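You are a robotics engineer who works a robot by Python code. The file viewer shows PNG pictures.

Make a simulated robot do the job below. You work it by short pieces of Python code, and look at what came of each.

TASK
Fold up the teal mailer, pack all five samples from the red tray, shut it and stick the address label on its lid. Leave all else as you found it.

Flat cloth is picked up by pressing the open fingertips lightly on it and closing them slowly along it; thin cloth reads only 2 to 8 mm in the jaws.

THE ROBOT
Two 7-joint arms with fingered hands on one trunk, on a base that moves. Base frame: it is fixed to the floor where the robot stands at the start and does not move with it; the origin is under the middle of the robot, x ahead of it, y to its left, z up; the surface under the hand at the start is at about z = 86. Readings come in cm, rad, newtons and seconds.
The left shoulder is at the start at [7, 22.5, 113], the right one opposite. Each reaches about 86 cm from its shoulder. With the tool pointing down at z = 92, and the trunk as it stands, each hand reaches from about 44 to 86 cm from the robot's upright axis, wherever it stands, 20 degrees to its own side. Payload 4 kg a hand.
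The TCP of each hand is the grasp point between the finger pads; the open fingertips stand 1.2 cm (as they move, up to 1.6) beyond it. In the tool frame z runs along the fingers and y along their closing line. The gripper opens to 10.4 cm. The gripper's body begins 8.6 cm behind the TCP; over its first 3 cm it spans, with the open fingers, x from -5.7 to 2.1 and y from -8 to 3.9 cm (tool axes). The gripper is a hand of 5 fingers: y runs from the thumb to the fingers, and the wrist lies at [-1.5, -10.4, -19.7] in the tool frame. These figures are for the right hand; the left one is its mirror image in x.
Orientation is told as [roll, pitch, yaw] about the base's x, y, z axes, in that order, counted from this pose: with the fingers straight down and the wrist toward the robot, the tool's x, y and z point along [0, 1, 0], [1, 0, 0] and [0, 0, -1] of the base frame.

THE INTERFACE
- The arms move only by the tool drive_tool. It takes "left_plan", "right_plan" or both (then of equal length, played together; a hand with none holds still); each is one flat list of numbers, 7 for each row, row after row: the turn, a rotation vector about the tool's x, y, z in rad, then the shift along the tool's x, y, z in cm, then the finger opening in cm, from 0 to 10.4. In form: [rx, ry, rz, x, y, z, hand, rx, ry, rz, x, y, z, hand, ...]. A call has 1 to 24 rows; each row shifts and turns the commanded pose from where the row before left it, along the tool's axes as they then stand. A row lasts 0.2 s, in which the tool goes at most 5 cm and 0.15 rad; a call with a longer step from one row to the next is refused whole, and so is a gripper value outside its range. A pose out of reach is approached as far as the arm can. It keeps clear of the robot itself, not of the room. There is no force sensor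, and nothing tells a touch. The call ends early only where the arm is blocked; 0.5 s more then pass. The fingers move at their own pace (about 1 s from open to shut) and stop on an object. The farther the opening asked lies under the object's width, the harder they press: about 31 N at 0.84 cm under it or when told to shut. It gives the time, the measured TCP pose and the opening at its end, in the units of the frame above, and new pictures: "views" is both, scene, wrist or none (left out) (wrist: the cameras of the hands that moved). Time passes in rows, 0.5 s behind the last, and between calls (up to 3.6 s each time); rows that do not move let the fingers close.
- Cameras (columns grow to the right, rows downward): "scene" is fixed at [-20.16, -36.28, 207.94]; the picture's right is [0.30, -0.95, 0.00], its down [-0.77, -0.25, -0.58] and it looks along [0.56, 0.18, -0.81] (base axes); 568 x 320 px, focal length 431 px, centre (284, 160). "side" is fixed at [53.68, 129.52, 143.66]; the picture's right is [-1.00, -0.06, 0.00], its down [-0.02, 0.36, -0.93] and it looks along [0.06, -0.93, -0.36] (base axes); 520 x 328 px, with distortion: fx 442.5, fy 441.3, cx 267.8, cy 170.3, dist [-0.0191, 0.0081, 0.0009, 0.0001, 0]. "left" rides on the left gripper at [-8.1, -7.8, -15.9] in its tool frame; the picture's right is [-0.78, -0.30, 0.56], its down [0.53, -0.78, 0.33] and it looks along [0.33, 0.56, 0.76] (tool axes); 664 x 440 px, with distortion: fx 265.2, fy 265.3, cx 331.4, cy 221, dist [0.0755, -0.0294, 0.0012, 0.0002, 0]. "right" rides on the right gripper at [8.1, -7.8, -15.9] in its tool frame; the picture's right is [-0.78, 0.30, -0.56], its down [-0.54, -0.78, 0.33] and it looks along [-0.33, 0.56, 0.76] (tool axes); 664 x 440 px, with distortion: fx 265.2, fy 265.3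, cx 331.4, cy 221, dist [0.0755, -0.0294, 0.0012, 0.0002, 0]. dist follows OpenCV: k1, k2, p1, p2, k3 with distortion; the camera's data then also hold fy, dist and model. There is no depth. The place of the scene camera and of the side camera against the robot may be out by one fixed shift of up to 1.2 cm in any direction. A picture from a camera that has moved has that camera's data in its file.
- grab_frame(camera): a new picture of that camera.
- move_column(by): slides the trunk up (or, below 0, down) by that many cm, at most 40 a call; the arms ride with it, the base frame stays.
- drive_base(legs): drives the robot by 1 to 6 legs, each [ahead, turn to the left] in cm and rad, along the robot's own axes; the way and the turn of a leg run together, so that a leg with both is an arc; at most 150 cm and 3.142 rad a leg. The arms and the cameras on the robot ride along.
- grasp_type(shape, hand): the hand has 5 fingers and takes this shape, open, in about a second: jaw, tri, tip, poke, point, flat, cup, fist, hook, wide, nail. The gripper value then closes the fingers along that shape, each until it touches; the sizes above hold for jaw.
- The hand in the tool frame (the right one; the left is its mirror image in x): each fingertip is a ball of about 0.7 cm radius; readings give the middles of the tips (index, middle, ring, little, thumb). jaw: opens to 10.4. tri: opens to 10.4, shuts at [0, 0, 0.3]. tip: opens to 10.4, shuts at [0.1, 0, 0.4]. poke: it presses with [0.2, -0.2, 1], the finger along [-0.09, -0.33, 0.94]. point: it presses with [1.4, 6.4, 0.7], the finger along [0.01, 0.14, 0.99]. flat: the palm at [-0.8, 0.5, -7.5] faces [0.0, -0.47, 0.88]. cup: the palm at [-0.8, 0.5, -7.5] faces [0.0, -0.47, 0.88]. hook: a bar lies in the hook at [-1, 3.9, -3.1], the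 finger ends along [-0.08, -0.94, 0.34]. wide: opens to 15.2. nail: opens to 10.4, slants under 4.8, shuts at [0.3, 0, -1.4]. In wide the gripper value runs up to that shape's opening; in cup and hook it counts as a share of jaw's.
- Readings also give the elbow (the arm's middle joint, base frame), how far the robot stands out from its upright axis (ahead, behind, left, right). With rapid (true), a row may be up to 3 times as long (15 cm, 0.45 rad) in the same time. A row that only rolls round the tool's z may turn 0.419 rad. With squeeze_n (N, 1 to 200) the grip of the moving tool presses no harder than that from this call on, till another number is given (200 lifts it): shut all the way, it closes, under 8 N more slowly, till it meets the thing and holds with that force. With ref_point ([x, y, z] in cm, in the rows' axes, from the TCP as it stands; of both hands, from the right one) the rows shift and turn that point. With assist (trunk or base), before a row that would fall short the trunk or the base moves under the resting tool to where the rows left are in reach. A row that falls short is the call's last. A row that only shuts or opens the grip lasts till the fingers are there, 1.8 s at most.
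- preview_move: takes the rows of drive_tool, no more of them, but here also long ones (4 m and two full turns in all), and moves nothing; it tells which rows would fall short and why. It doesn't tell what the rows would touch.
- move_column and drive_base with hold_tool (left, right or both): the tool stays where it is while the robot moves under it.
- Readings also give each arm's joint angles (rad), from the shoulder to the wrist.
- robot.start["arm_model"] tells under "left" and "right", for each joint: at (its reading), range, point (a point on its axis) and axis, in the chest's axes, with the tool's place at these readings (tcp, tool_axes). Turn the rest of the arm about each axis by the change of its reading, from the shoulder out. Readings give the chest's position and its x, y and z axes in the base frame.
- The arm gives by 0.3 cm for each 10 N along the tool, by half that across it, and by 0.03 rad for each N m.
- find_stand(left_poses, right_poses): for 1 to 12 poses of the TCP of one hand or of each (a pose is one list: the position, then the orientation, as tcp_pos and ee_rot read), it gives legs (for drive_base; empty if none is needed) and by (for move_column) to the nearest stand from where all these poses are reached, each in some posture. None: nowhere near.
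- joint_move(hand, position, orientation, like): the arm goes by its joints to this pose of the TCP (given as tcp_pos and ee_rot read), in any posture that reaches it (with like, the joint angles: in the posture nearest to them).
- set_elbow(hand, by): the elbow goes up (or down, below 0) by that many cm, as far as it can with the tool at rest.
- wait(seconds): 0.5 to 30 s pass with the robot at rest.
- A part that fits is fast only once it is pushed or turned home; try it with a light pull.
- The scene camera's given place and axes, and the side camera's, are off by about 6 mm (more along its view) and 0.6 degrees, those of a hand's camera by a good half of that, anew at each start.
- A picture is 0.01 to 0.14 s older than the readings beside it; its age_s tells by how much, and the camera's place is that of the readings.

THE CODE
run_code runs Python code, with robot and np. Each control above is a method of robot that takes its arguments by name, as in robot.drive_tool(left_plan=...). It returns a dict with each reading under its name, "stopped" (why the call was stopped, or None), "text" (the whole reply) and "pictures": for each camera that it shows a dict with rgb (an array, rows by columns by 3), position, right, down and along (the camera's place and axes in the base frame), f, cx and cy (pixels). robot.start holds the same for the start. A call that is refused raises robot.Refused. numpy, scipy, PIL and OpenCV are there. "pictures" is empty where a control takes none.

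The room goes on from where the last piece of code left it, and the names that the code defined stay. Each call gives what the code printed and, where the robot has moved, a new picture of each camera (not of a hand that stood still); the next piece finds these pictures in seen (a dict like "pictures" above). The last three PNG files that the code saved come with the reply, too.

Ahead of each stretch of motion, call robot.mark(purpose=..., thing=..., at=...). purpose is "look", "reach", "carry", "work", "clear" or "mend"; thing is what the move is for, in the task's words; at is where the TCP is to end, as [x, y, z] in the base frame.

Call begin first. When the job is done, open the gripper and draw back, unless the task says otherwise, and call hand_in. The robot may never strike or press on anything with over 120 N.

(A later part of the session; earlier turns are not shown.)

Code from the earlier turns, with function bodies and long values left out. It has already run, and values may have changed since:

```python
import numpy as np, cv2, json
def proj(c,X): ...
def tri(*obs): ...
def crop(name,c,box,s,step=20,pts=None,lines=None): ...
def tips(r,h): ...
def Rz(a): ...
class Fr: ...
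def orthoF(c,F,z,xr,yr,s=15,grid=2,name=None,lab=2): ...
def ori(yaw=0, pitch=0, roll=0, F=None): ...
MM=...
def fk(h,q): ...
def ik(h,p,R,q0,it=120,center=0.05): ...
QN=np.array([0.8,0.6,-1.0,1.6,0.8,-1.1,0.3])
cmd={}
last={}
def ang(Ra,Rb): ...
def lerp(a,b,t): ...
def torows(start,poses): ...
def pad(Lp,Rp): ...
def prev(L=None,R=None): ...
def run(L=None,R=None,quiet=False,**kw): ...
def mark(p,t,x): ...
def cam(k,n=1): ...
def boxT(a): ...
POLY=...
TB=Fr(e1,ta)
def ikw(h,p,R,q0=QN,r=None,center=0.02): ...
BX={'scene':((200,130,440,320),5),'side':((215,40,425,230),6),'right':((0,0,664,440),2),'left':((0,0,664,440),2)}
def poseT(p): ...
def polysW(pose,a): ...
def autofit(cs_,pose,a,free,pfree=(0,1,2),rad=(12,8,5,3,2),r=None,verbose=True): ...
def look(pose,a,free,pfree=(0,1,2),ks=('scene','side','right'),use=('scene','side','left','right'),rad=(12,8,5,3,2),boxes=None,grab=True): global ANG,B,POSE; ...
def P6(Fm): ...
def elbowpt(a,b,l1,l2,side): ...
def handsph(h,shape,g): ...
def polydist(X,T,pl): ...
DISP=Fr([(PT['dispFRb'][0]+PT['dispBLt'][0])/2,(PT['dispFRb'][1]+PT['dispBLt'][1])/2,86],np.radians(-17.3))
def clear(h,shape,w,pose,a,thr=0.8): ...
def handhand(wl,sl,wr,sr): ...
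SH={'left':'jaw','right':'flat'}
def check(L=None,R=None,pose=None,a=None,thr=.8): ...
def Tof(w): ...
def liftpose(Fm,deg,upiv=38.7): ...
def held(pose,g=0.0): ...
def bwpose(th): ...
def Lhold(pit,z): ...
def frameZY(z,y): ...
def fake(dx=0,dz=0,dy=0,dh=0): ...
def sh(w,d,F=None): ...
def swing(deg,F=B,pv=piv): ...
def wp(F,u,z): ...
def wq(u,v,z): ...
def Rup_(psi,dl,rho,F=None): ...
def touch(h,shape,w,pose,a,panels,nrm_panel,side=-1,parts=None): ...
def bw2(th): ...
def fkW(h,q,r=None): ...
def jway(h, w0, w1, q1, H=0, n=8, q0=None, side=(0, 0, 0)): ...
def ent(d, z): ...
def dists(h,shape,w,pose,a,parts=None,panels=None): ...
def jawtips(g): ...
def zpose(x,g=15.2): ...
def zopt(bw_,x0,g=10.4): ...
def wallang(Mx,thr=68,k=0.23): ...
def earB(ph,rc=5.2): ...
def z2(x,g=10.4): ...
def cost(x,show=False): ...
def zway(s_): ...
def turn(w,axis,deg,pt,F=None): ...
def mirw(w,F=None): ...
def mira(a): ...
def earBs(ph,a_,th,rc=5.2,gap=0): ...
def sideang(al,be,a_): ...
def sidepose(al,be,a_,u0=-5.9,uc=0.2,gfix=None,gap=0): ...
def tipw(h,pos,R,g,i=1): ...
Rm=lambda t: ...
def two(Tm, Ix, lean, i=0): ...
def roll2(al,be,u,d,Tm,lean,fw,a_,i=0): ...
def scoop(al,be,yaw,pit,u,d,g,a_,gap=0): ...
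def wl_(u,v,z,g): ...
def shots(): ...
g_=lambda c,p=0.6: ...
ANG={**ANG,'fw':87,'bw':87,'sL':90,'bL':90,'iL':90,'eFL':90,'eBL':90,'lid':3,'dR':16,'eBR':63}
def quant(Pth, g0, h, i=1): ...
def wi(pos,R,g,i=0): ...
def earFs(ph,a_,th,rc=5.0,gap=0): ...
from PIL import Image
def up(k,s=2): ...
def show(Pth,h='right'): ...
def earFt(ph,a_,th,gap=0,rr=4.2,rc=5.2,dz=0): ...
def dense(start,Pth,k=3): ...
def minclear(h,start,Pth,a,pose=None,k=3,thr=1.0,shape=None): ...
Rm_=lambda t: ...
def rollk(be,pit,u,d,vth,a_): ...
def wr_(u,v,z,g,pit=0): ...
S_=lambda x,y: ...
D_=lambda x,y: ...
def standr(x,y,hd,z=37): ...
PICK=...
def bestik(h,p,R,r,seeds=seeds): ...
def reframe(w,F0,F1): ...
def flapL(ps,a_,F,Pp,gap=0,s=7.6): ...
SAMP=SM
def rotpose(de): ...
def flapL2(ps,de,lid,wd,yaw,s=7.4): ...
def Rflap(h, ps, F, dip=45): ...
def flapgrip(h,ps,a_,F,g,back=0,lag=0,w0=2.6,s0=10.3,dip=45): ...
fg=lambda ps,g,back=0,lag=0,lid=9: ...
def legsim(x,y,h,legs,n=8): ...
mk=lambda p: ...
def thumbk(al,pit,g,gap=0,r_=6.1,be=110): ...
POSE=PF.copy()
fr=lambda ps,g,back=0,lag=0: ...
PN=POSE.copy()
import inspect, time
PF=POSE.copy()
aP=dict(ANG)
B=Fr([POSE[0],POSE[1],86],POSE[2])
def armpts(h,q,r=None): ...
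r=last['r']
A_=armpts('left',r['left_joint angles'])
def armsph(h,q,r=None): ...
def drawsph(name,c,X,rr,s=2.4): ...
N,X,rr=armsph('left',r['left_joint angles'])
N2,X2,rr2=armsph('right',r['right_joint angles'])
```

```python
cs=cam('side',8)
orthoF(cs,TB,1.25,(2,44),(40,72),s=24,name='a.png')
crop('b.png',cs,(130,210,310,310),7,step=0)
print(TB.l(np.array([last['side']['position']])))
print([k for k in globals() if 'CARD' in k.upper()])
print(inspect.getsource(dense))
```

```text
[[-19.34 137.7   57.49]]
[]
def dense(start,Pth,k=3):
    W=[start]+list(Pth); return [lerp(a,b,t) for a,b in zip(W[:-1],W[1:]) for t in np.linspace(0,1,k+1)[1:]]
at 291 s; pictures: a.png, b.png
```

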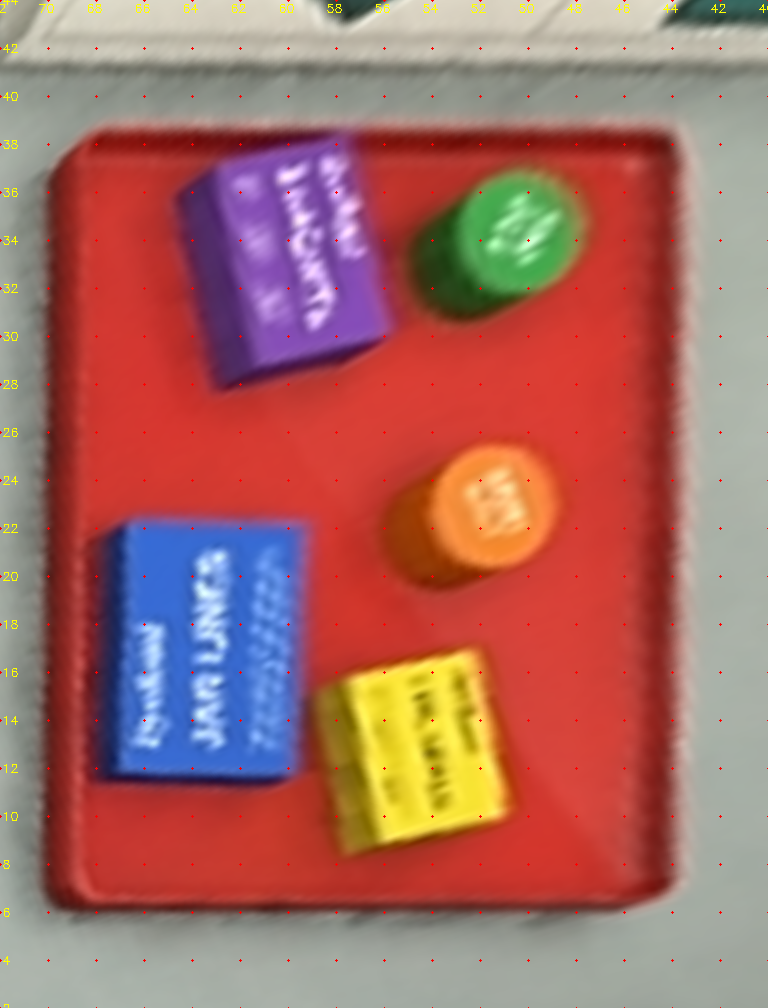

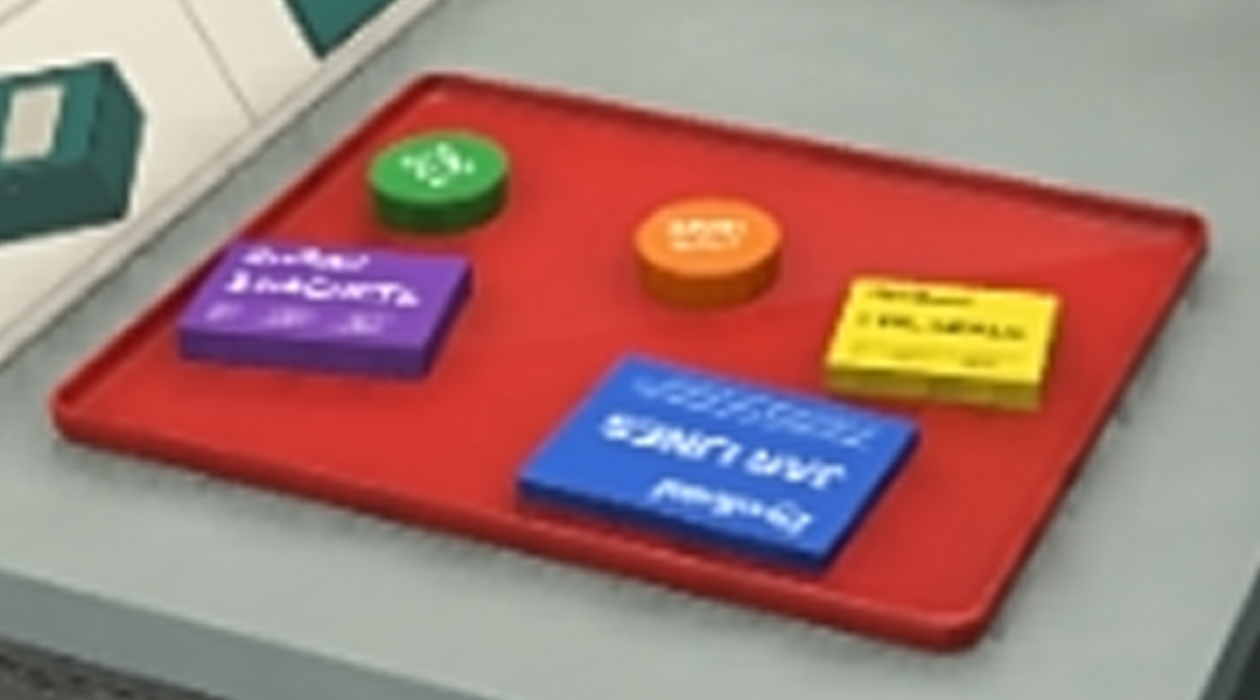

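```python
cn=last['scene']
CARD=[]
for a_,b_ in (((447,7),(105,372)),((661,104),(375,268)),((610,288),(493,480)),((414,185),(275,655))):
    X,e=tri((cn,np.array(a_)/2.4),(last['side'],np.array(b_)/2.4)); CARD.append(TB.l(X)); print(TB.l(X).round(1),e)
CARD=np.array(CARD)
def carddist(Q):
    o=CARD[3]; ex=CARD[2]-o; L1=np.linalg.norm(ex); ex=ex/L1; ey=CARD[0]-o; ey=ey-ex*(ey@ex); L2=np.linalg.norm(ey); ey/=L2; d=Q-o
    a=d@ex; b=d@ey; c=d@np.cross(ex,ey); return np.sqrt(np.maximum(np.maximum(-a,a-L1),0)**2+np.maximum(np.maximum(-b,b-L2),0)**2+c**2)
def envd(X,rr,pose,a):
    T=boxT(a); P=poseT(pose); D={n:polydist(X,P@T[n],pl)-rr for n,pl in POLY.items() if n[0] not in 'e'}
    Q=TB.l(X); D['table']=np.linalg.norm(np.stack([np.maximum(-Q[:,0],0),np.maximum(-55.6-Q[:,1],0),np.maximum(Q[:,2],0)],1),axis=1)-rr
    D['card']=carddist(Q)-rr
    Q=DISP.l(X); D['disp']=np.linalg.norm(np.maximum(np.abs(Q-[-1.7,0,3.8])-[7.3,6,3.8],0),axis=1)-rr
    return D
def fullcheck(h,Pth,start=None,q0=None,a=None,pose=None,thr=2.0,item=None,r=None,k=2,show=True,center=0.02):
    start=start or cmd[h]; q=np.array((r or last['r'])[h+'_joint angles'] if q0 is None else q0) if (q0 is not None or r is None) else np.array(last['r'][h+'_joint angles']); out={}; worst=(9,0); emax=0; Q_=[]
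    for j,w in enumerate(dense(start,Pth,k)):
        q,e,m,el=ikw(h,w[0],w[1],q0=q,r=r,center=center); emax=max(emax,e); Q_.append(q)
        if m<worst[0]: worst=(round(m,2),round((j+1)/k-1,1))
        ai=a[min(j//k,len(a)-1)] if isinstance(a,list) else (a or aP)
        N,X,rr=handsph(h,'jaw' if SH[h]=='wide' else SH[h],w[2]); X=w[0]+X@w[1].T; N2,X2,r2=armsph(h,q,r); N=np.r_[N,N2]; X=np.r_[X,X2]; rr=np.r_[rr,r2]
        if item is not None: N=np.r_[N,['item']*len(item)]; X=np.r_[X,w[0]+item@w[1].T]; rr=np.r_[rr,np.zeros(len(item))]
        for n,d in envd(X,rr,PF if pose is None else pose,ai).items():
            i=np.argmin(d)
            if d[i]<thr and (n not in out or d[i]<out[n][0]): out[n]=(round(float(d[i]),1),str(N[i]),round((j+1)/k-1,1))
    if show: print(h,'rows',len(Pth),'ikerr %.2f'%emax,'margin',worst,'maxdq/row %.2f'%(np.abs(np.diff(Q_,axis=0)).max()*k if len(Q_)>1 else 0),'q',q.round(2),'elbow',TB.l(el).round(0),out)
    return q
for n,(x,y,yw) in PICK.items():
    q,e,m,el=bestik('left',TB.w([x,y,1.5]),ori(yw,0,0,TB),last['r']); print(n,q.round(2),round(e,2),round(m,2),TB.l(el).round(0))
for u,v,yw in ((0.8,-3.8,-90),(-1.5,-3.8,-90),(0,-5,0),(0,-3,-45),(.5,5.3,0)):
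    w=(B.w([u,v,1.4]),ori(yw,0,0,B),11.3); q,e,m,el=bestik('left',w[0],w[1],last['r']); print(u,v,yw); fullcheck('left',[w],start=sh(w,[0,0,10]),q0=q,k=4)
```

```text
[56.9 71.  26.7] [array([ 0. , -0.4]), array([0.5, 0.5])]
[56.8 29.2 26.9] [array([-0. ,  0.2]), array([-0.2, -0.2])]
[42.3 29.   0.5] [array([-0.3,  0.8]), array([-0.8, -0.6])]
[42.3 71.1  0.4] [array([ 0.2, -0.7]), array([1. , 0.8])]
blue [-0.25  1.83 -0.86  1.25  0.46  0.4   1.5 ] 0.0 0.74 [-10.  51.  44.]
yellow [ 0.84  1.9  -1.64  1.78  0.88 -0.22  0.99] 0.0 0.66 [-20.  53.  43.]
purple [ 1.04  0.71 -0.09  0.31 -0.23 -1.37  1.48] 0.0 0.28 [ 6. 36. 26.]
green [ 0.96  1.35 -1.32  1.17  1.37 -0.58  0.34] 0.0 1.14 [-6. 50. 32.]
orange [ 0.84  1.68 -1.44  1.58  1.19 -0.39  0.66] 0.0 0.89 [-14.  53.  38.]
0.8 -3.8 -90
left rows 1 ikerr 0.00 margin (np.float64(0.55), 0.0) maxdq/row 0.22 q [ 1.07  0.15 -1.38  1.4   1.22 -0.96 -0.27] elbow [ 8. 17. 22.] {'sR': (1.4, 'mid', 0.0), 'bR': (0.8, 'mid', -0.2), 'iR': (0.8, 'mid', 0.0), 'dL': (-0.3, 'fore', 0.0), 'lid': (1.9, 'palm', 0.0), 'base': (0.2, 'mid', 0.0), 'table': (0.4, 'mid', 0.0)}
-1.5 -3.8 -90
left rows 1 ikerr 0.00 margin (np.float64(0.56), 0.0) maxdq/row 0.23 q [ 1.05  0.16 -1.39  1.49  1.16 -0.97 -0.19] elbow [ 8. 17. 21.] {'sR': (1.4, 'mid', 0.0), 'bR': (0.8, 'mid', -0.2), 'iR': (0.8, 'mid', 0.0), 'dL': (1.4, 'fore', 0.0), 'base': (0.2, 'mid', 0.0), 'table': (0.4, 'mid', 0.0)}
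0 -5 0
left rows 1 ikerr 0.00 margin (np.float64(0.26), -0.5) maxdq/row 0.46 q [ 1.18 -0.14 -1.67  1.43  0.56 -1.61  1.77] elbow [ 7.  8. 25.] {'fw': (0.9, 'th', 0.0), 'bw': (1.0, 'ring', 0.0), 'lid': (1.2, 'mid', -0.2), 'base': (0.2, 'mid', 0.0), 'table': (0.4, 'mid', 0.0)}
0 -3 -45
left rows 1 ikerr 0.00 margin (np.float64(0.55), 0.0) maxdq/row 0.34 q [ 1.05  0.15 -1.49  1.65  0.56 -1.19  0.92] elbow [ 8. 17. 21.] {'bw': (0.1, 'lit', 0.0), 'lid': (0.4, 'lit', -0.5), 'base': (0.2, 'mid', 0.0), 'table': (0.4, 'mid', 0.0)}
0.5 5.3 0
left rows 1 ikerr 0.00 margin (np.float64(0.41), 0.0) maxdq/row 0.46 q [ 1.25  0.17 -1.75  1.79  0.59 -1.6   1.87] elbow [11. 17. 27.] {'fw': (1.4, 'th', 0.0), 'bw': (0.5, 'ring', 0.0), 'lid': (0.7, 'mid', -0.2), 'dL': (1.9, 'lit', -0.5), 'bL': (1.1, 'litP', 0.0), 'iL': (1.1, 'litP', 0.0), 'base': (0.2, 'mid', 0.0), 'sL': (1.7, 'litP', 0.0), 'table': (0.4, 'mid', 0.0)}
at 291 s; pictures: none, as the robot has not moved
```

```python
def wdist(a,b,k=33.): return max(np.linalg.norm(b[0]-a[0]),ang(a[1],b[1])*k,1e-6)
def flow(start,wps,rad=6,vmax=4.8,acc=1.3,v0=0.3,v1=0.3,n=None):
    # rounds the corners, then times the way: cm a row with soft ends; turning counts 33 cm a rad
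    W=[start]+list(wps); rads=list(rad) if hasattr(rad,'__len__') else [rad]*(len(W)-2); D=[W[0]]
    for i in range(1,len(W)-1):
        d0=wdist(W[i-1],W[i]); d1=wdist(W[i],W[i+1]); f0=1. if i==1 else .5; f1=1. if i==len(W)-2 else .5
        a=lerp(W[i],W[i-1],min(rads[i-1]/d0,f0*.999)); b=lerp(W[i],W[i+1],min(rads[i-1]/d1,f1*.999))
        D+=[lerp(lerp(a,W[i],t),lerp(W[i],b,t),t) for t in np.linspace(0,1,9)]
    D.append(W[-1]); d=np.array([wdist(a,b) for a,b in zip(D[:-1],D[1:])]); s=np.r_[0,np.cumsum(d)]; L=s[-1]
    x=np.linspace(0,L,600); v=np.minimum(vmax,np.minimum(np.sqrt(v0**2+2*acc*x),np.sqrt(v1**2+2*acc*(L-x)))); t=np.r_[0,np.cumsum(np.diff(x)/((v[1:]+v[:-1])/2))]
    n=n or int(np.ceil(t[-1])); out=[]
    for xx in np.interp(np.linspace(0,t[-1],n+1)[1:],t,x):
        i=int(np.clip(np.searchsorted(s,xx-1e-9)-1,0,len(d)-1)); out.append(lerp(D[i],D[i+1],min(1,(xx-s[i])/d[i])))
    return out
def gq(Pth,g0):
    out=[]; g1=g0
    for k,(p,R,g) in enumerate(Pth):
        ge=Pth[-1][2]
        if abs(g-g1)>=0.35 and (abs(ge-g)>=0.35 or abs(ge-g)<1e-6): g1=g
        out.append((p,R,g1))
    return out
def T_w(x,y,z,yaw,g,pitch=0): return (TB.w([x,y,z]),ori(yaw,pitch,0,TB),g)
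def B_w(u,v,z,yaw,g,pitch=0): return (B.w([u,v,z]),ori(yaw,pitch,0,B),g)
st=(cmd['left'][0],cmd['left'][1],12.)
Lp=flow(st,[T_w(21,30,19,-12,12,-3),T_w(17,61,10,-0.8,12),T_w(17,63.2,5,-0.8,12)],rad=[12,5])
fullcheck('left',Lp,st); prev([(p,R,10) for p,R,g in Lp])
```

```text
left rows 15 ikerr 0.00 margin (np.float64(0.05), -0.5) maxdq/row 0.29 q [ 1.38  1.82 -1.86  1.3   2.17 -0.55 -0.65] elbow [-19.  54.  38.] {}
PREVIEW(15 rows): every row is in reach
left fingertips at the last pose, as now bent (base frame): [[69.8, 45.4, 90.6], [70.3, 47.0, 90.6], [70.9, 48.5, 91.0], [71.6, 49.9, 92.2], [63.2, 48.2, 90.7]]
at 291 s; pictures: scene, side
```

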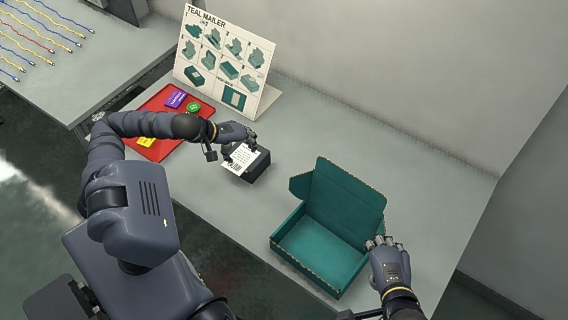

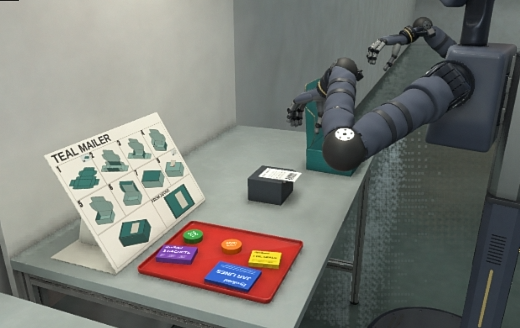

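```python
mark('reach','blue sample',TB.w([17,63.2,1.4]))
r=robot.grasp_type(shape='wide',hand='left'); last['r']=r; SH['left']='wide'; print(r['left_gripper_width'],r['left_fingertips'],r['left_tcp_pos'],cmd['left'][0])
WT={15.2:np.array(r['left_fingertips'])}
cmd['left']=st
r=run(L=Lp); print(r['left_gripper_width'],r['left_fingertips'],r['left_joint angles'],TB.l(tips(r,'left')).round(2),r['chest position'])
def sampl(n,dz=0):
    X=SAMP[n]['X']
    if len(X)==1: t=np.linspace(0,2*np.pi,25); X=X[0]+2.55*np.c_[np.cos(t),np.sin(t),0*t]
    else: X=np.r_[X,X[:1]]
    return TB.w(X+[0,0,dz])
def trayview(ns=SAMP,bl=(150,60,560,400)):
    for k in ('scene','side','left'): last[k]=cam(k,3)
    Ls=[sampl(n) for n in ns]; tp=tips(last['r'],'left')
    crop('a.png',g_(last['left'],.8),bl,3,step=0,lines=Ls,pts=tp); crop('b.png',last['side'],(130,190,310,310),6,step=0,lines=Ls,pts=tp)
trayview()
```

```text
14.89 [[-0.63, 8.19, -1.4], [1.07, 7.85, -1.14], [2.81, 7.86, -1.26], [4.48, 7.51, -3.41], [0.11, -8.32, -1.3]] [50.02, -1.69, 107.89] [ 50.02  -1.72 107.88]
t 295.9
left tcp(B) [-1.35 83.29  5.09] err [-0.08 -0.07  0.09] rot err [ 0.   -0.    0.01] w 11.81 q [ 1.    1.81 -1.61  1.31  2.4  -0.48 -0.77]
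   tips(B) [[5.32, 83.2, 5.32], [5.28, 84.8, 5.16], [5.21, 86.47, 5.56], [4.75, 88.04, 7.45], [-8.06, 82.82, 5.35]]
11.81 [[-0.55, 6.65, -0.2], [1.04, 6.72, -0.04], [2.72, 6.77, -0.44], [4.31, 6.43, -2.33], [-0.01, -6.72, -0.29]] [0.995, 1.806, -1.611, 1.307, 2.4, -0.475, -0.77] [[23.55 62.53  5.32]
 [23.64 64.11  5.16]
 [23.7  65.79  5.56]
 [23.37 67.39  7.45]
 [10.19 63.19  5.35]] [0.91, 1.5, 122.98]
at 296 s; pictures: scene, left, side, a.png, b.png
```

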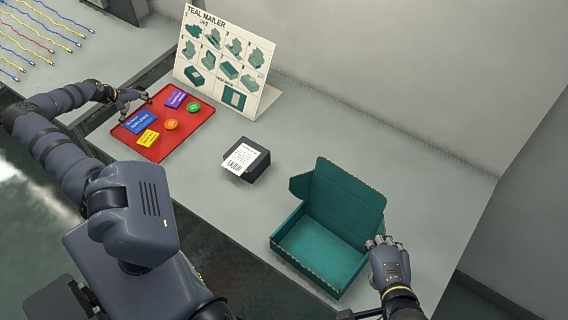

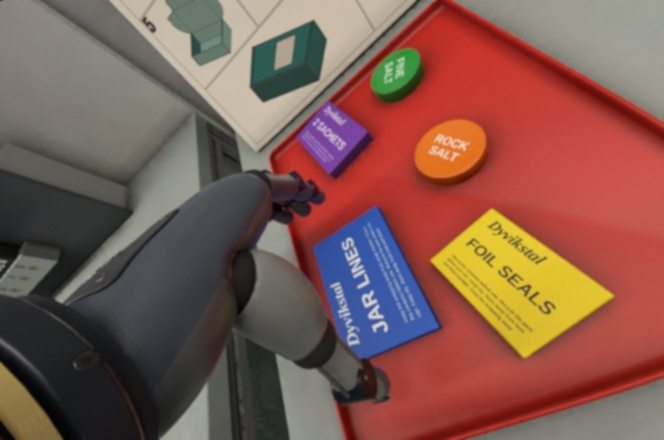

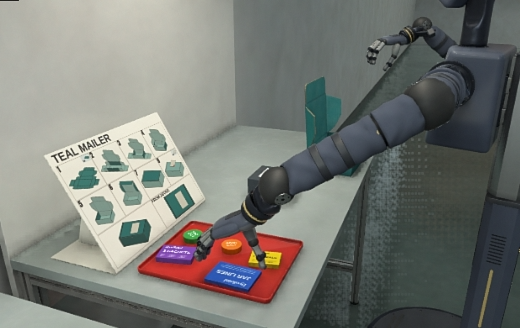

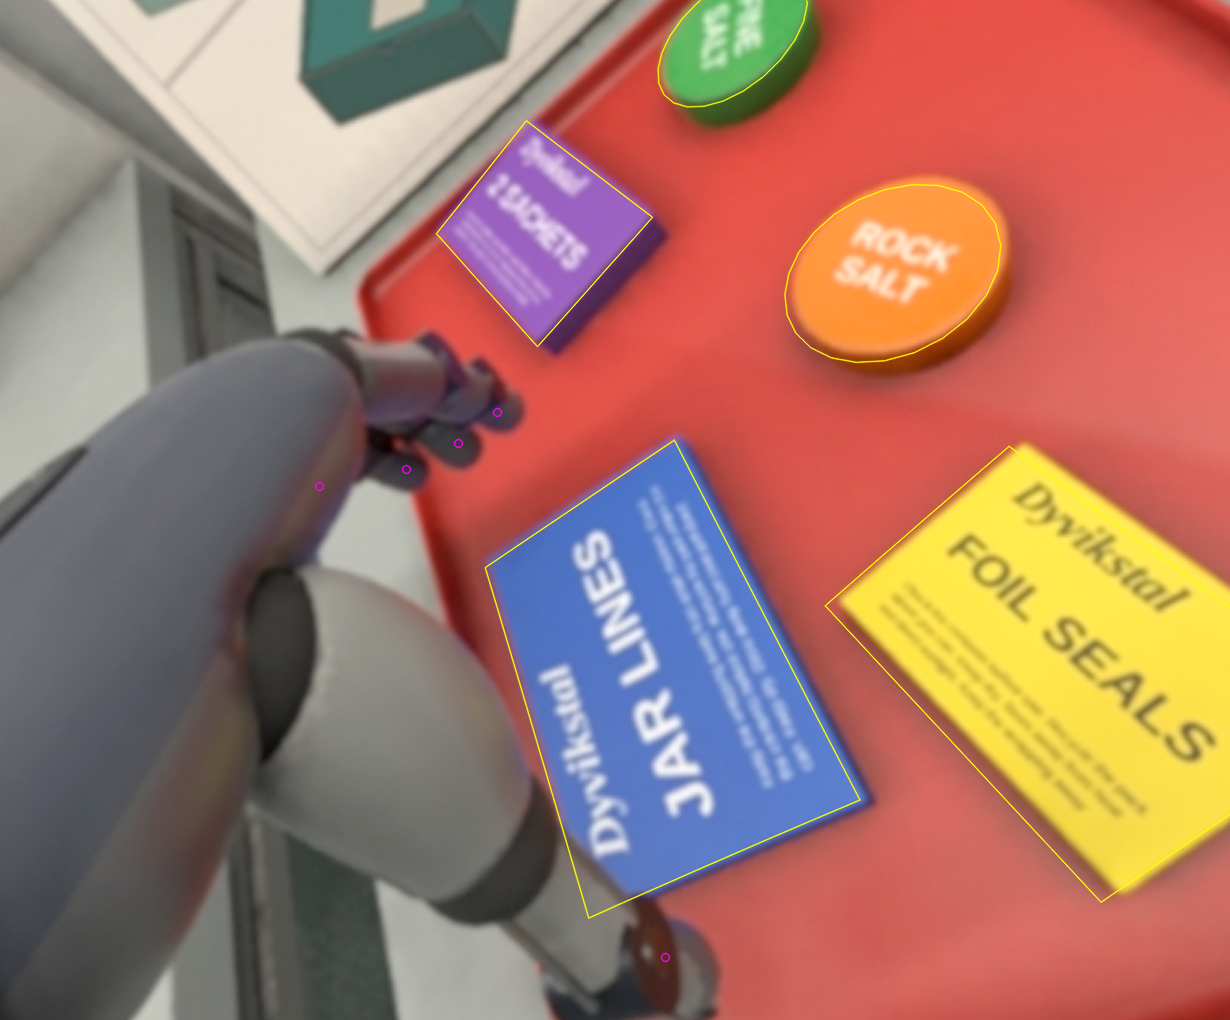

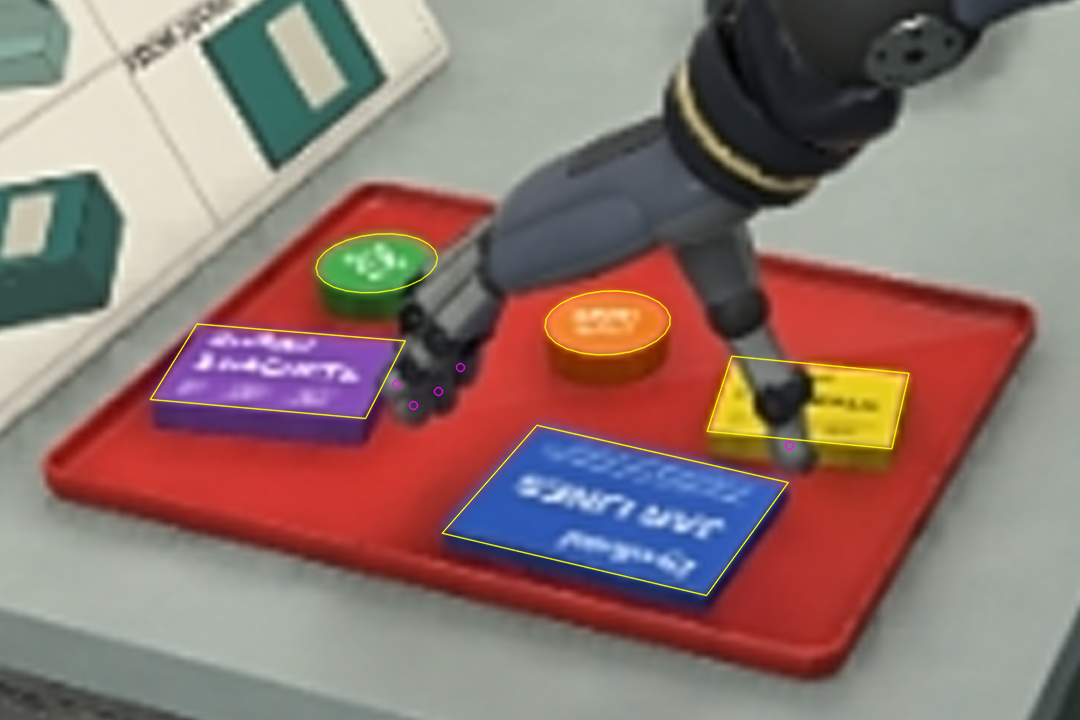

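```python
w=T_w(17.05,63.1,1.25,-0.8,12,-1.0)
Lp=flow(cmd['left'],[w],vmax=1.6,acc=.8,v1=.1)
Lp+=[(w[0],w[1],11.0),(w[0],w[1],10.2),(w[0],w[1],9.6),(w[0],w[1],9.6)]
r=run(L=Lp,squeeze_n=11); print(r['left_fingertips'],TB.l(tips(r,'left')).round(2))
trayview()
```

```text
t 299.2
left tcp(B) [-1.15 83.23  1.35] err [ 0.06 -0.04  0.1 ] rot err [ 0.   -0.    0.01] w 10.03 q [ 1.08  1.75 -1.78  1.26  2.58 -0.4  -0.94]
   tips(B) [[4.7, 83.04, 1.21], [4.68, 84.71, 1.23], [4.44, 86.31, 1.42], [4.06, 87.91, 3.32], [-7.23, 82.78, 1.33]]
[[-0.6, 5.82, 0.25], [1.07, 5.92, 0.23], [2.68, 5.79, 0.05], [4.31, 5.56, -1.86], [-0.03, -6.09, -0.1]] [[22.92 62.41  1.21]
 [23.03 64.08  1.23]
 [22.92 65.69  1.42]
 [22.66 67.32  3.32]
 [11.01 63.08  1.33]]
at 299 s; pictures: scene, left, side, a.png, b.png
```

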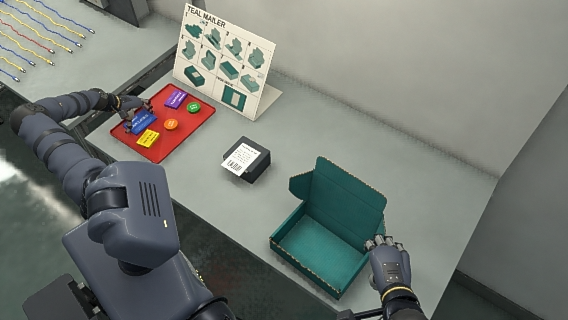

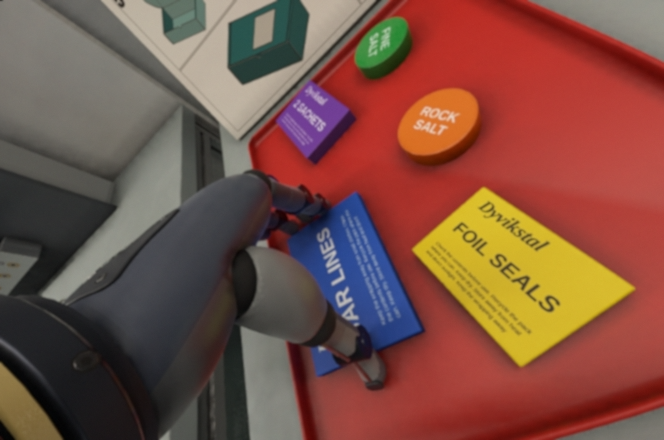

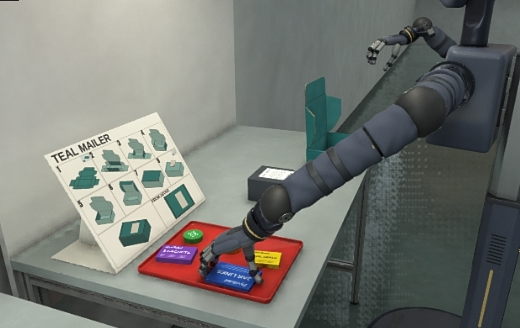

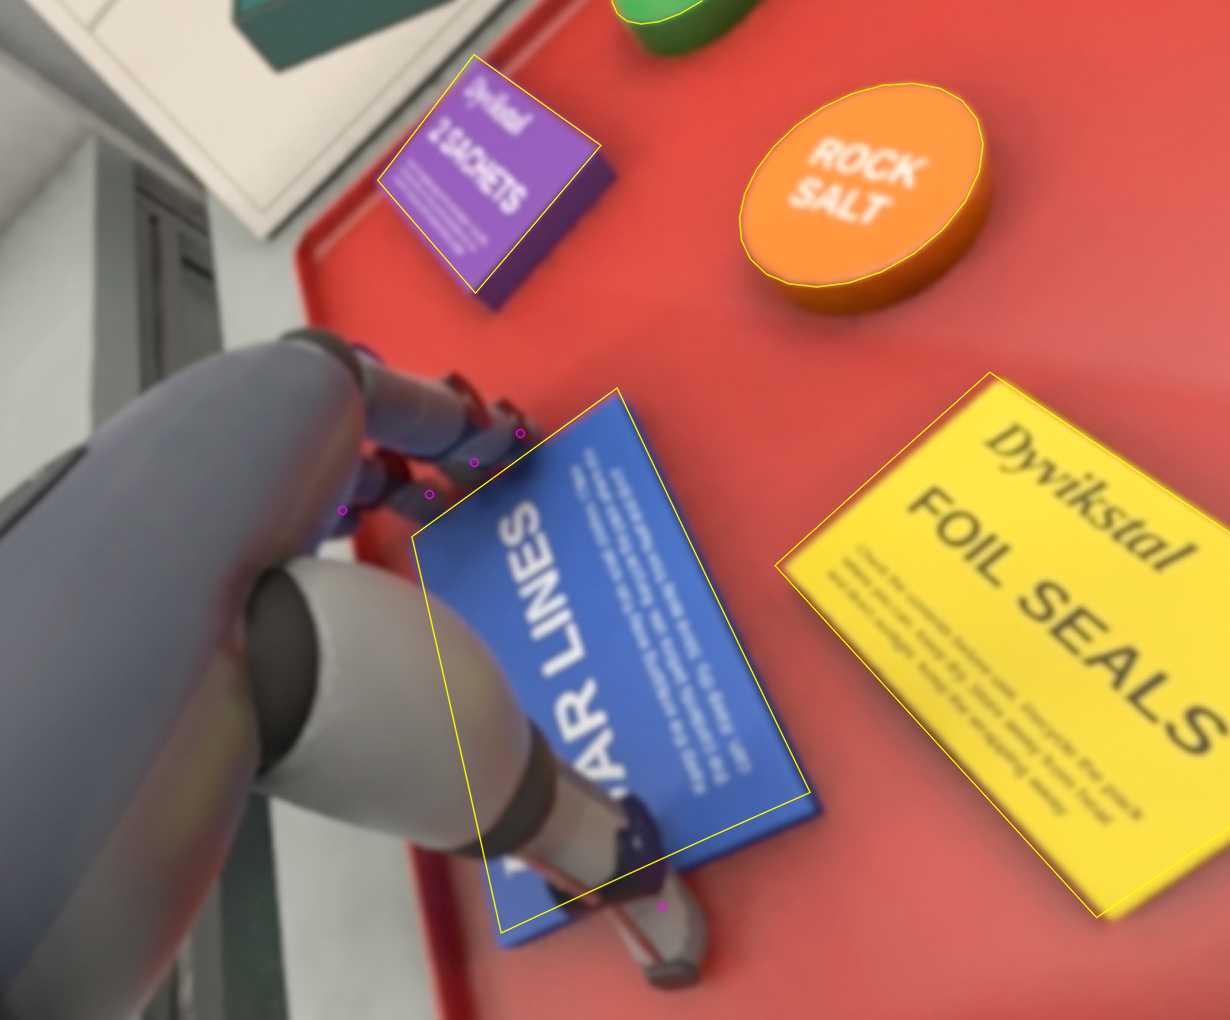

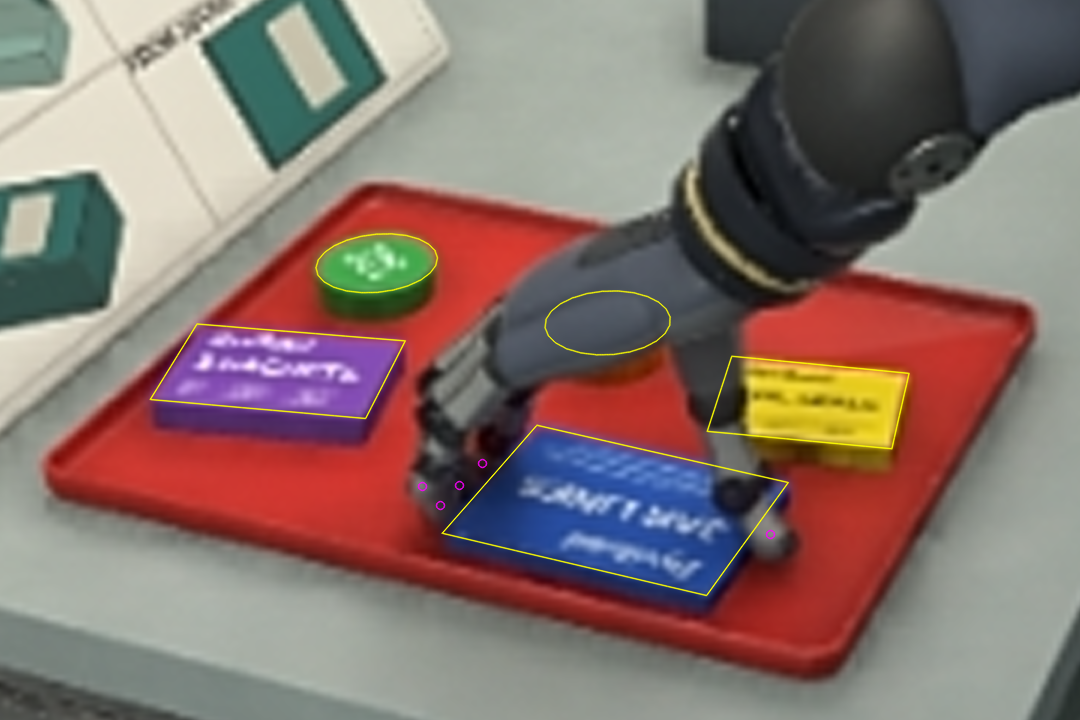

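```python
mark('carry','blue sample',B.w([0,-5,1.4]))
w0=cmd['left']; Lp=[sh(w0,[0,0,d],TB) for d in (0.3,0.9,1.7,2.5,3.0)]
r=run(L=Lp); print(r['left_fingertips'],TB.l(tips(r,'left')).round(2))
for k in ('scene','side','left'): last[k]=cam(k,3)
Ls=[sampl('blue',2.9)]
crop('a.png',g_(last['left'],.8),(150,60,560,400),3,step=0,lines=Ls); crop('b.png',last['side'],(130,190,310,310),6,step=0,lines=Ls)
```

```text
t 300.7
left tcp(B) [-1.23 83.22  4.27] err [-0.02 -0.04  0.02] rot err [ 0. -0.  0.] w 9.64 q [ 1.02  1.8  -1.66  1.31  2.45 -0.44 -0.82]
   tips(B) [[4.14, 83.01, 3.9], [4.18, 84.74, 4.02], [4.14, 86.35, 4.43], [4.0, 87.89, 6.24], [-6.72, 82.82, 3.86]]
[[-0.58, 5.33, 0.46], [1.15, 5.49, 0.35], [2.76, 5.57, -0.05], [4.31, 5.56, -1.86], [-0.03, -5.51, 0.31]] [[22.36 62.42  3.9 ]
 [22.54 64.15  4.02]
 [22.63 65.76  4.43]
 [22.6  67.3   6.24]
 [11.53 63.09  3.86]]
at 301 s; pictures: scene, left, side, a.png, b.png
```

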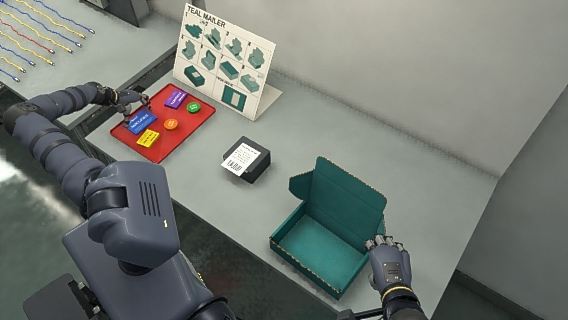

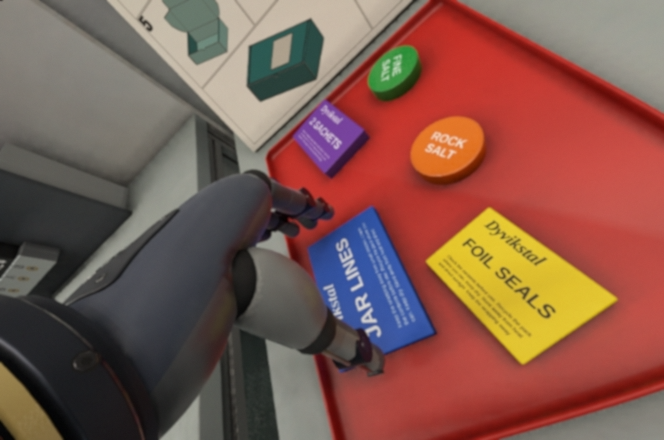

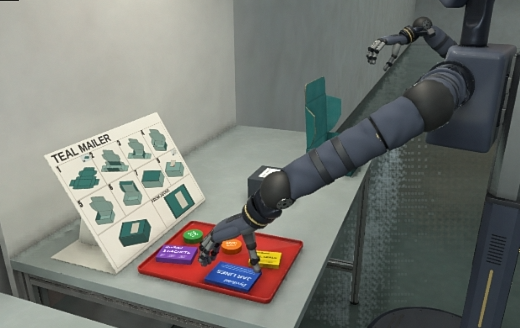

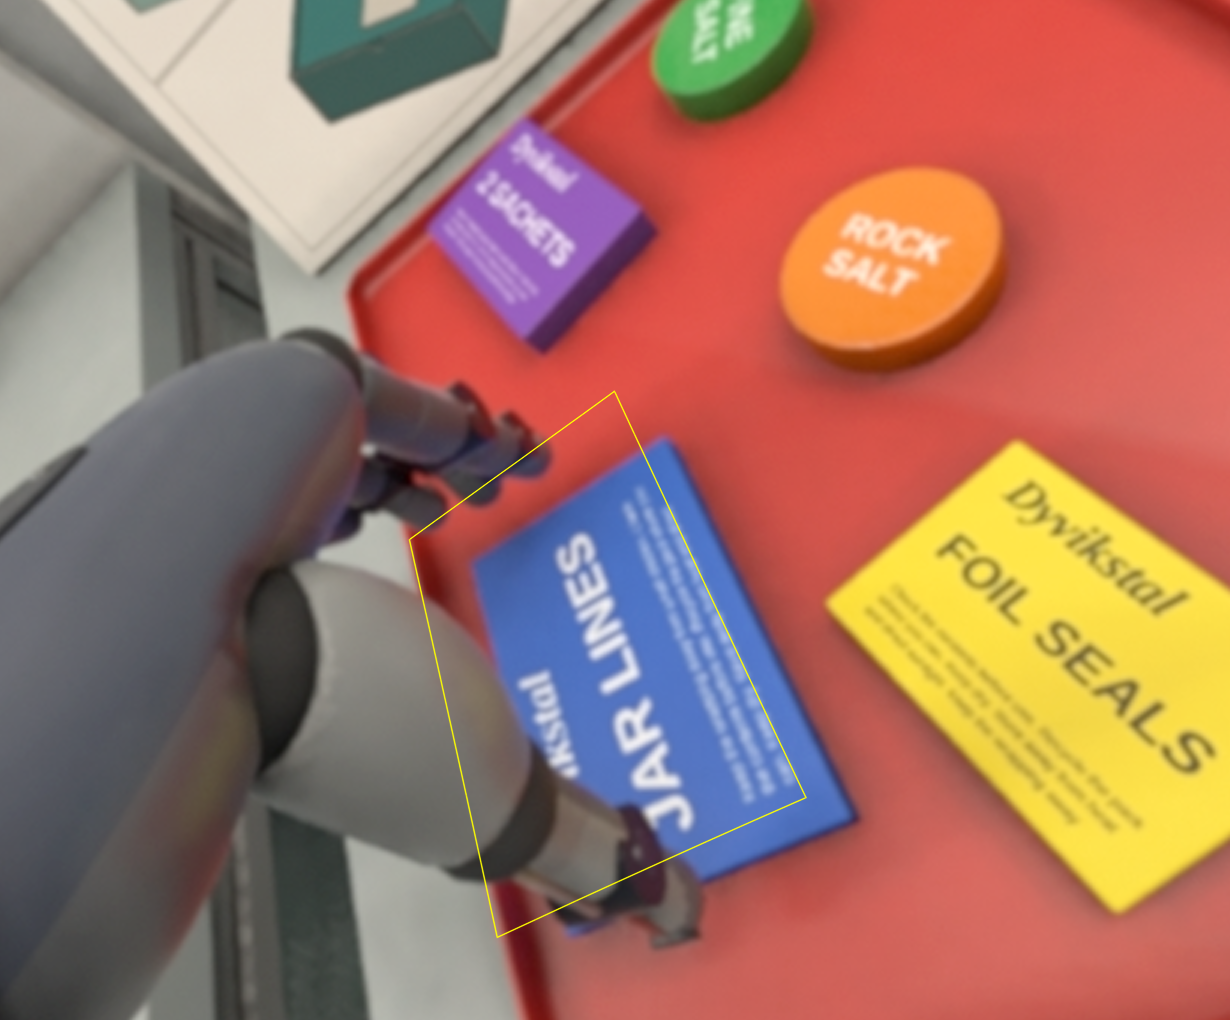

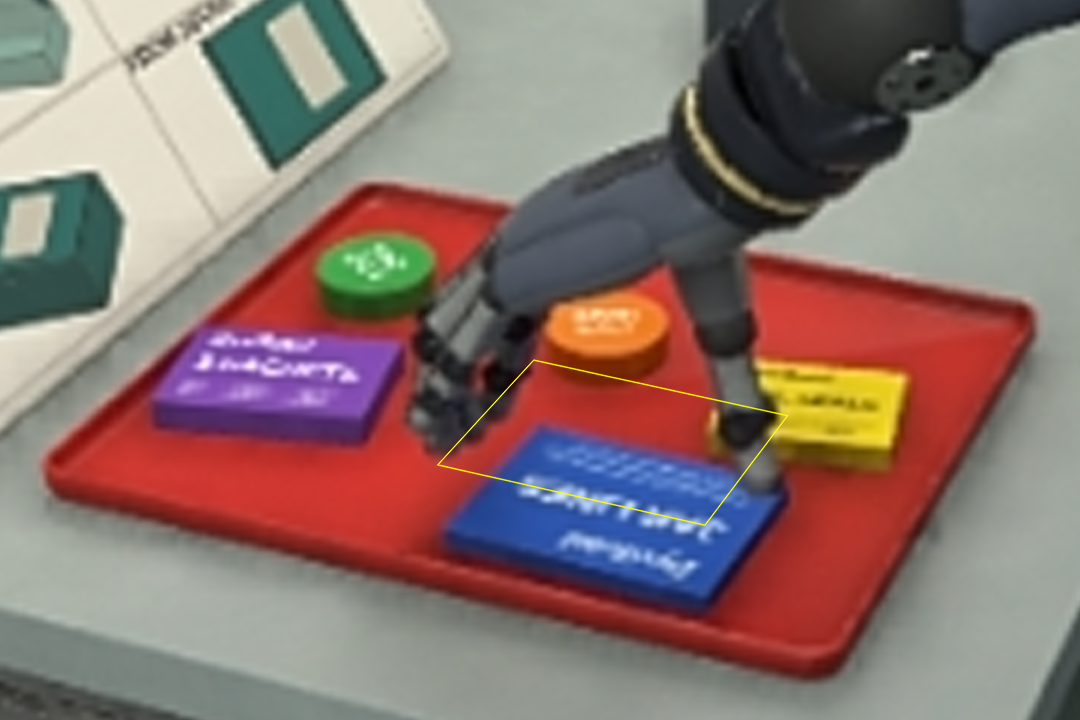

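```python
cs=cam('side',16); cl=cam('left',8); tp=tips(last['r'],'left')
crop('a.png',g_(cs,.7),(190,232,270,282),15,step=0,pts=tp)
crop('b.png',g_(cl,.6),(290,300,420,410),8,step=0,pts=tp)
crop('c.png',g_(cl,.6),(240,160,360,260),9,step=0,pts=tp)
```

```text
at 301 s; pictures: a.png, b.png, c.png
```

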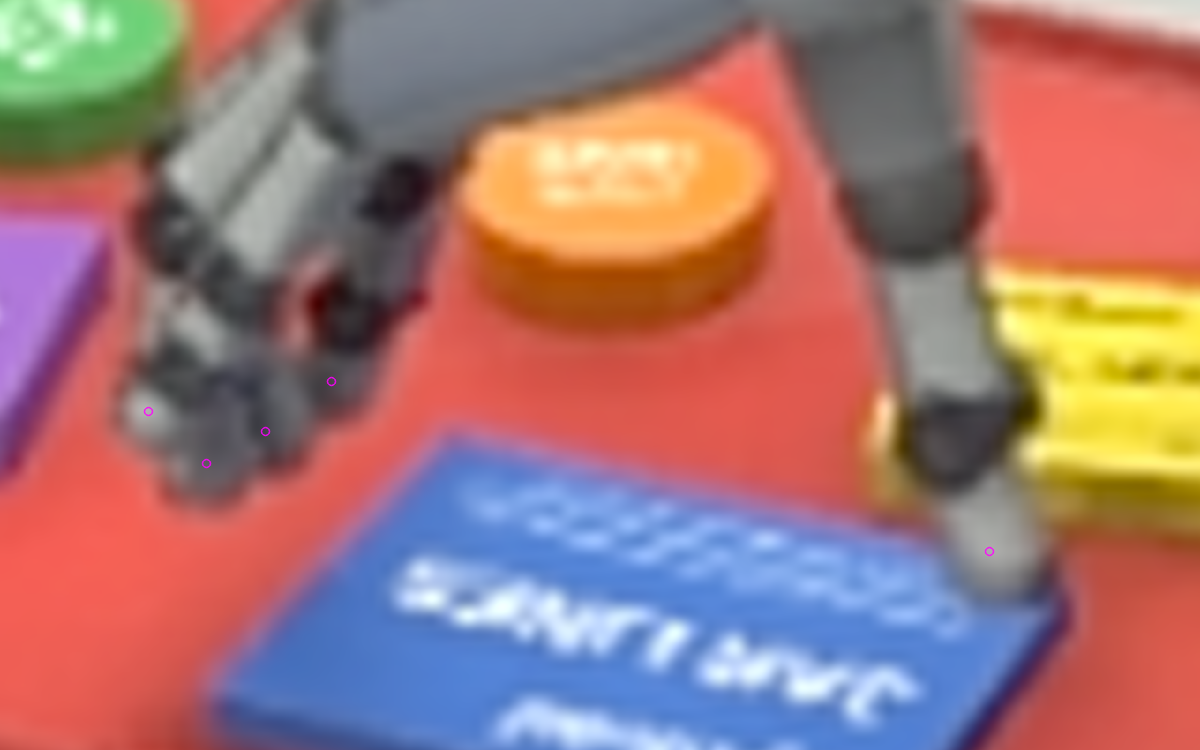

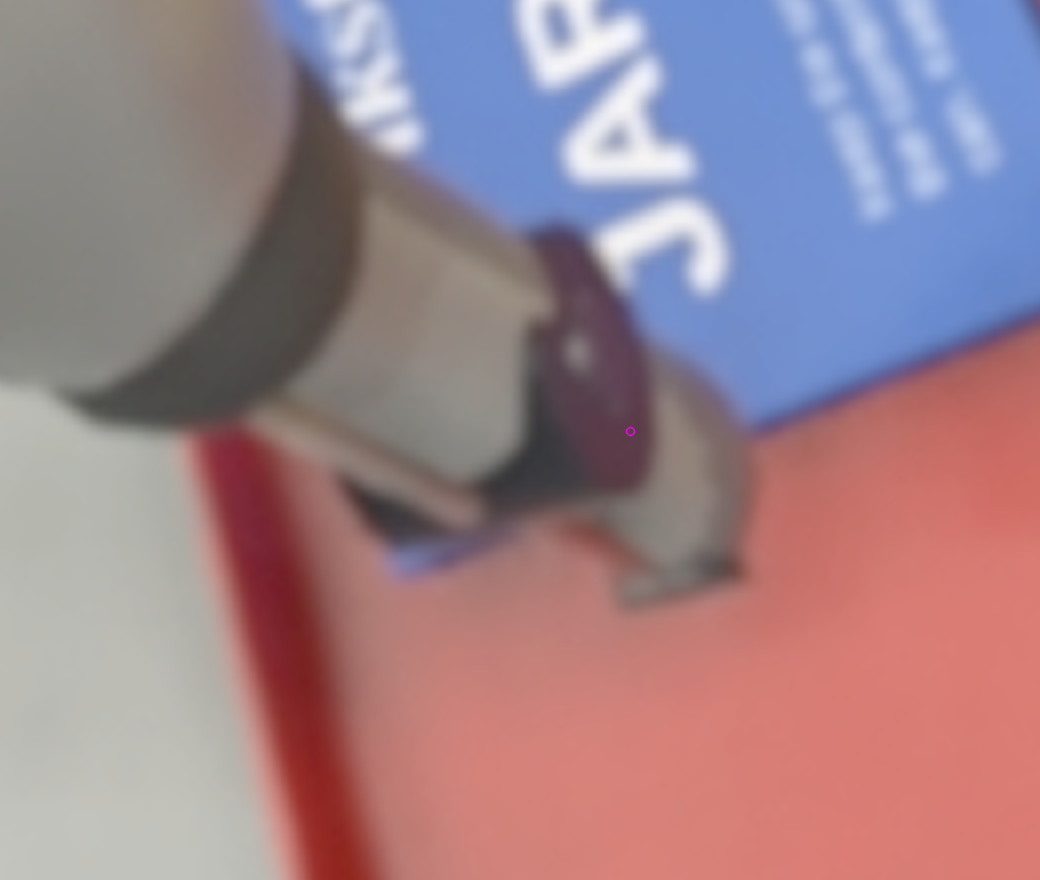

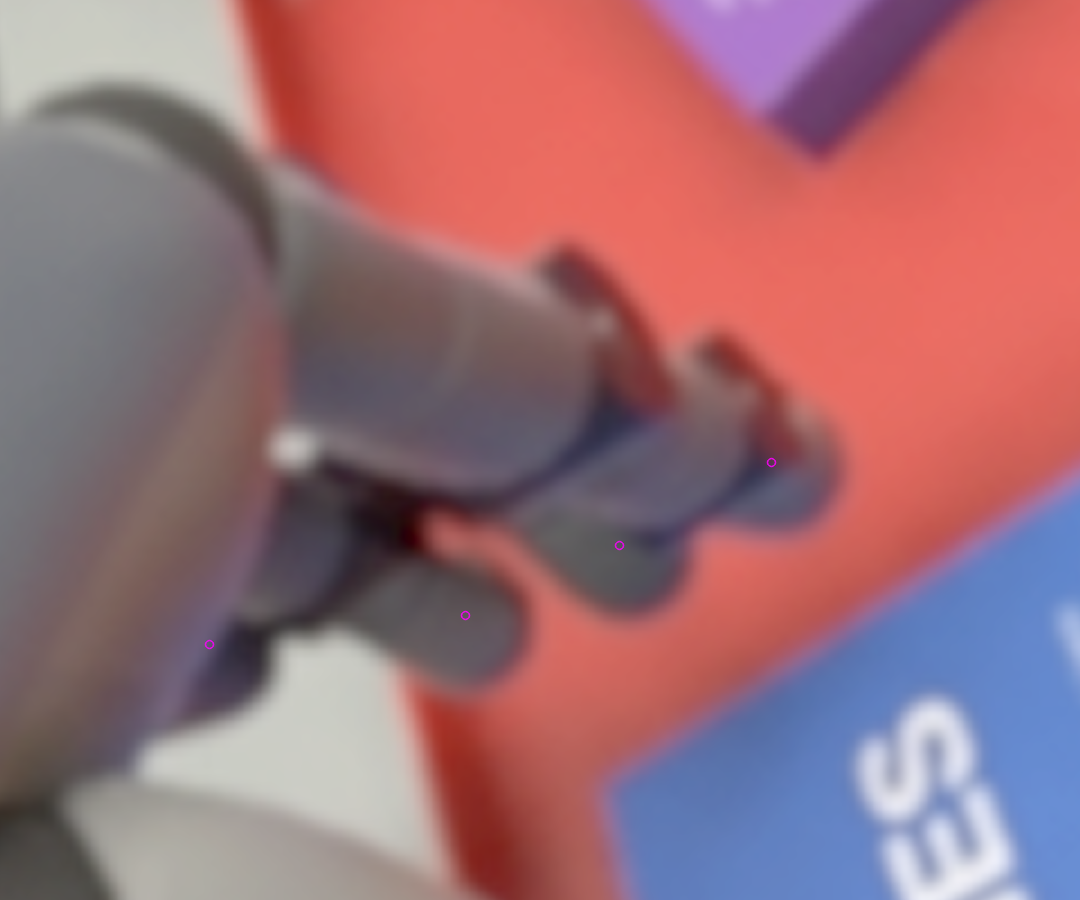

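```python
mark('reach','yellow sample',TB.w([12.7,54.45,1.4]))
r=robot.grasp_type(shape='nail',hand='left'); last['r']=r; SH['left']='nail'; print(r['left_gripper_width'],r['left_fingertips'],TB.l(np.array(r['left_tcp_pos'])))
NT={r['left_gripper_width']:np.array(r['left_fingertips'])}
cmd['left']=(cmd['left'][0],cmd['left'][1],10.4)
Lp=gq(flow(cmd['left'],[T_w(12.72,54.45,4.6,12,8.3)],vmax=3),10.4); print([round(w[2],1) for w in Lp])
r=run(L=Lp); print(r['left_gripper_width'],r['left_fingertips'],TB.l(tips(r,'left')).round(2)); NT[r['left_gripper_width']]=np.array(r['left_fingertips'])
cs=cam('side',16); cl=cam('left',8); tp=tips(last['r'],'left')
crop('a.png',g_(cs,.7),(205,210,295,275),14,step=0,pts=tp)
crop('b.png',g_(cl,.7),(200,140,480,420),4,step=0,pts=tp,lines=[sampl(n) for n in SAMP])
```

```text
9.45 [[-0.13, 5.51, 0.45], [0.88, -0.32, -4.46], [2.56, -0.67, -5.32], [3.71, -0.9, -5.7], [0.04, -6.02, 0.15]] [17.05 63.18  4.28]
[10.4, np.float64(9.9), np.float64(9.4), np.float64(8.8), np.float64(8.8), 8.3]
t 303.5
left tcp(B) [-4.8 74.3  4.6] err [ 0.05 -0.01  0.  ] rot err [ 0.01 -0.   -0.  ] w 9.04 q [-0.08  2.08 -1.06  1.83  2.2   0.2   0.  ]
   tips(B) [[-0.42, 75.6, 3.97], [-5.38, 75.1, 9.25], [-6.21, 76.44, 10.13], [-6.65, 77.54, 10.81], [-9.61, 72.91, 4.3]]
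9.04 [[0.01, 4.57, 0.65], [0.95, -0.31, -4.65], [2.48, -0.73, -5.52], [3.66, -0.84, -6.2], [0.03, -5.01, 0.28]] [[17.24 55.4   3.97]
 [12.26 55.28  9.25]
 [11.53 56.69 10.13]
 [11.17 57.82 10.81]
 [ 7.86 53.44  4.3 ]]
at 305 s; pictures: scene, left, side, a.png, b.png
```

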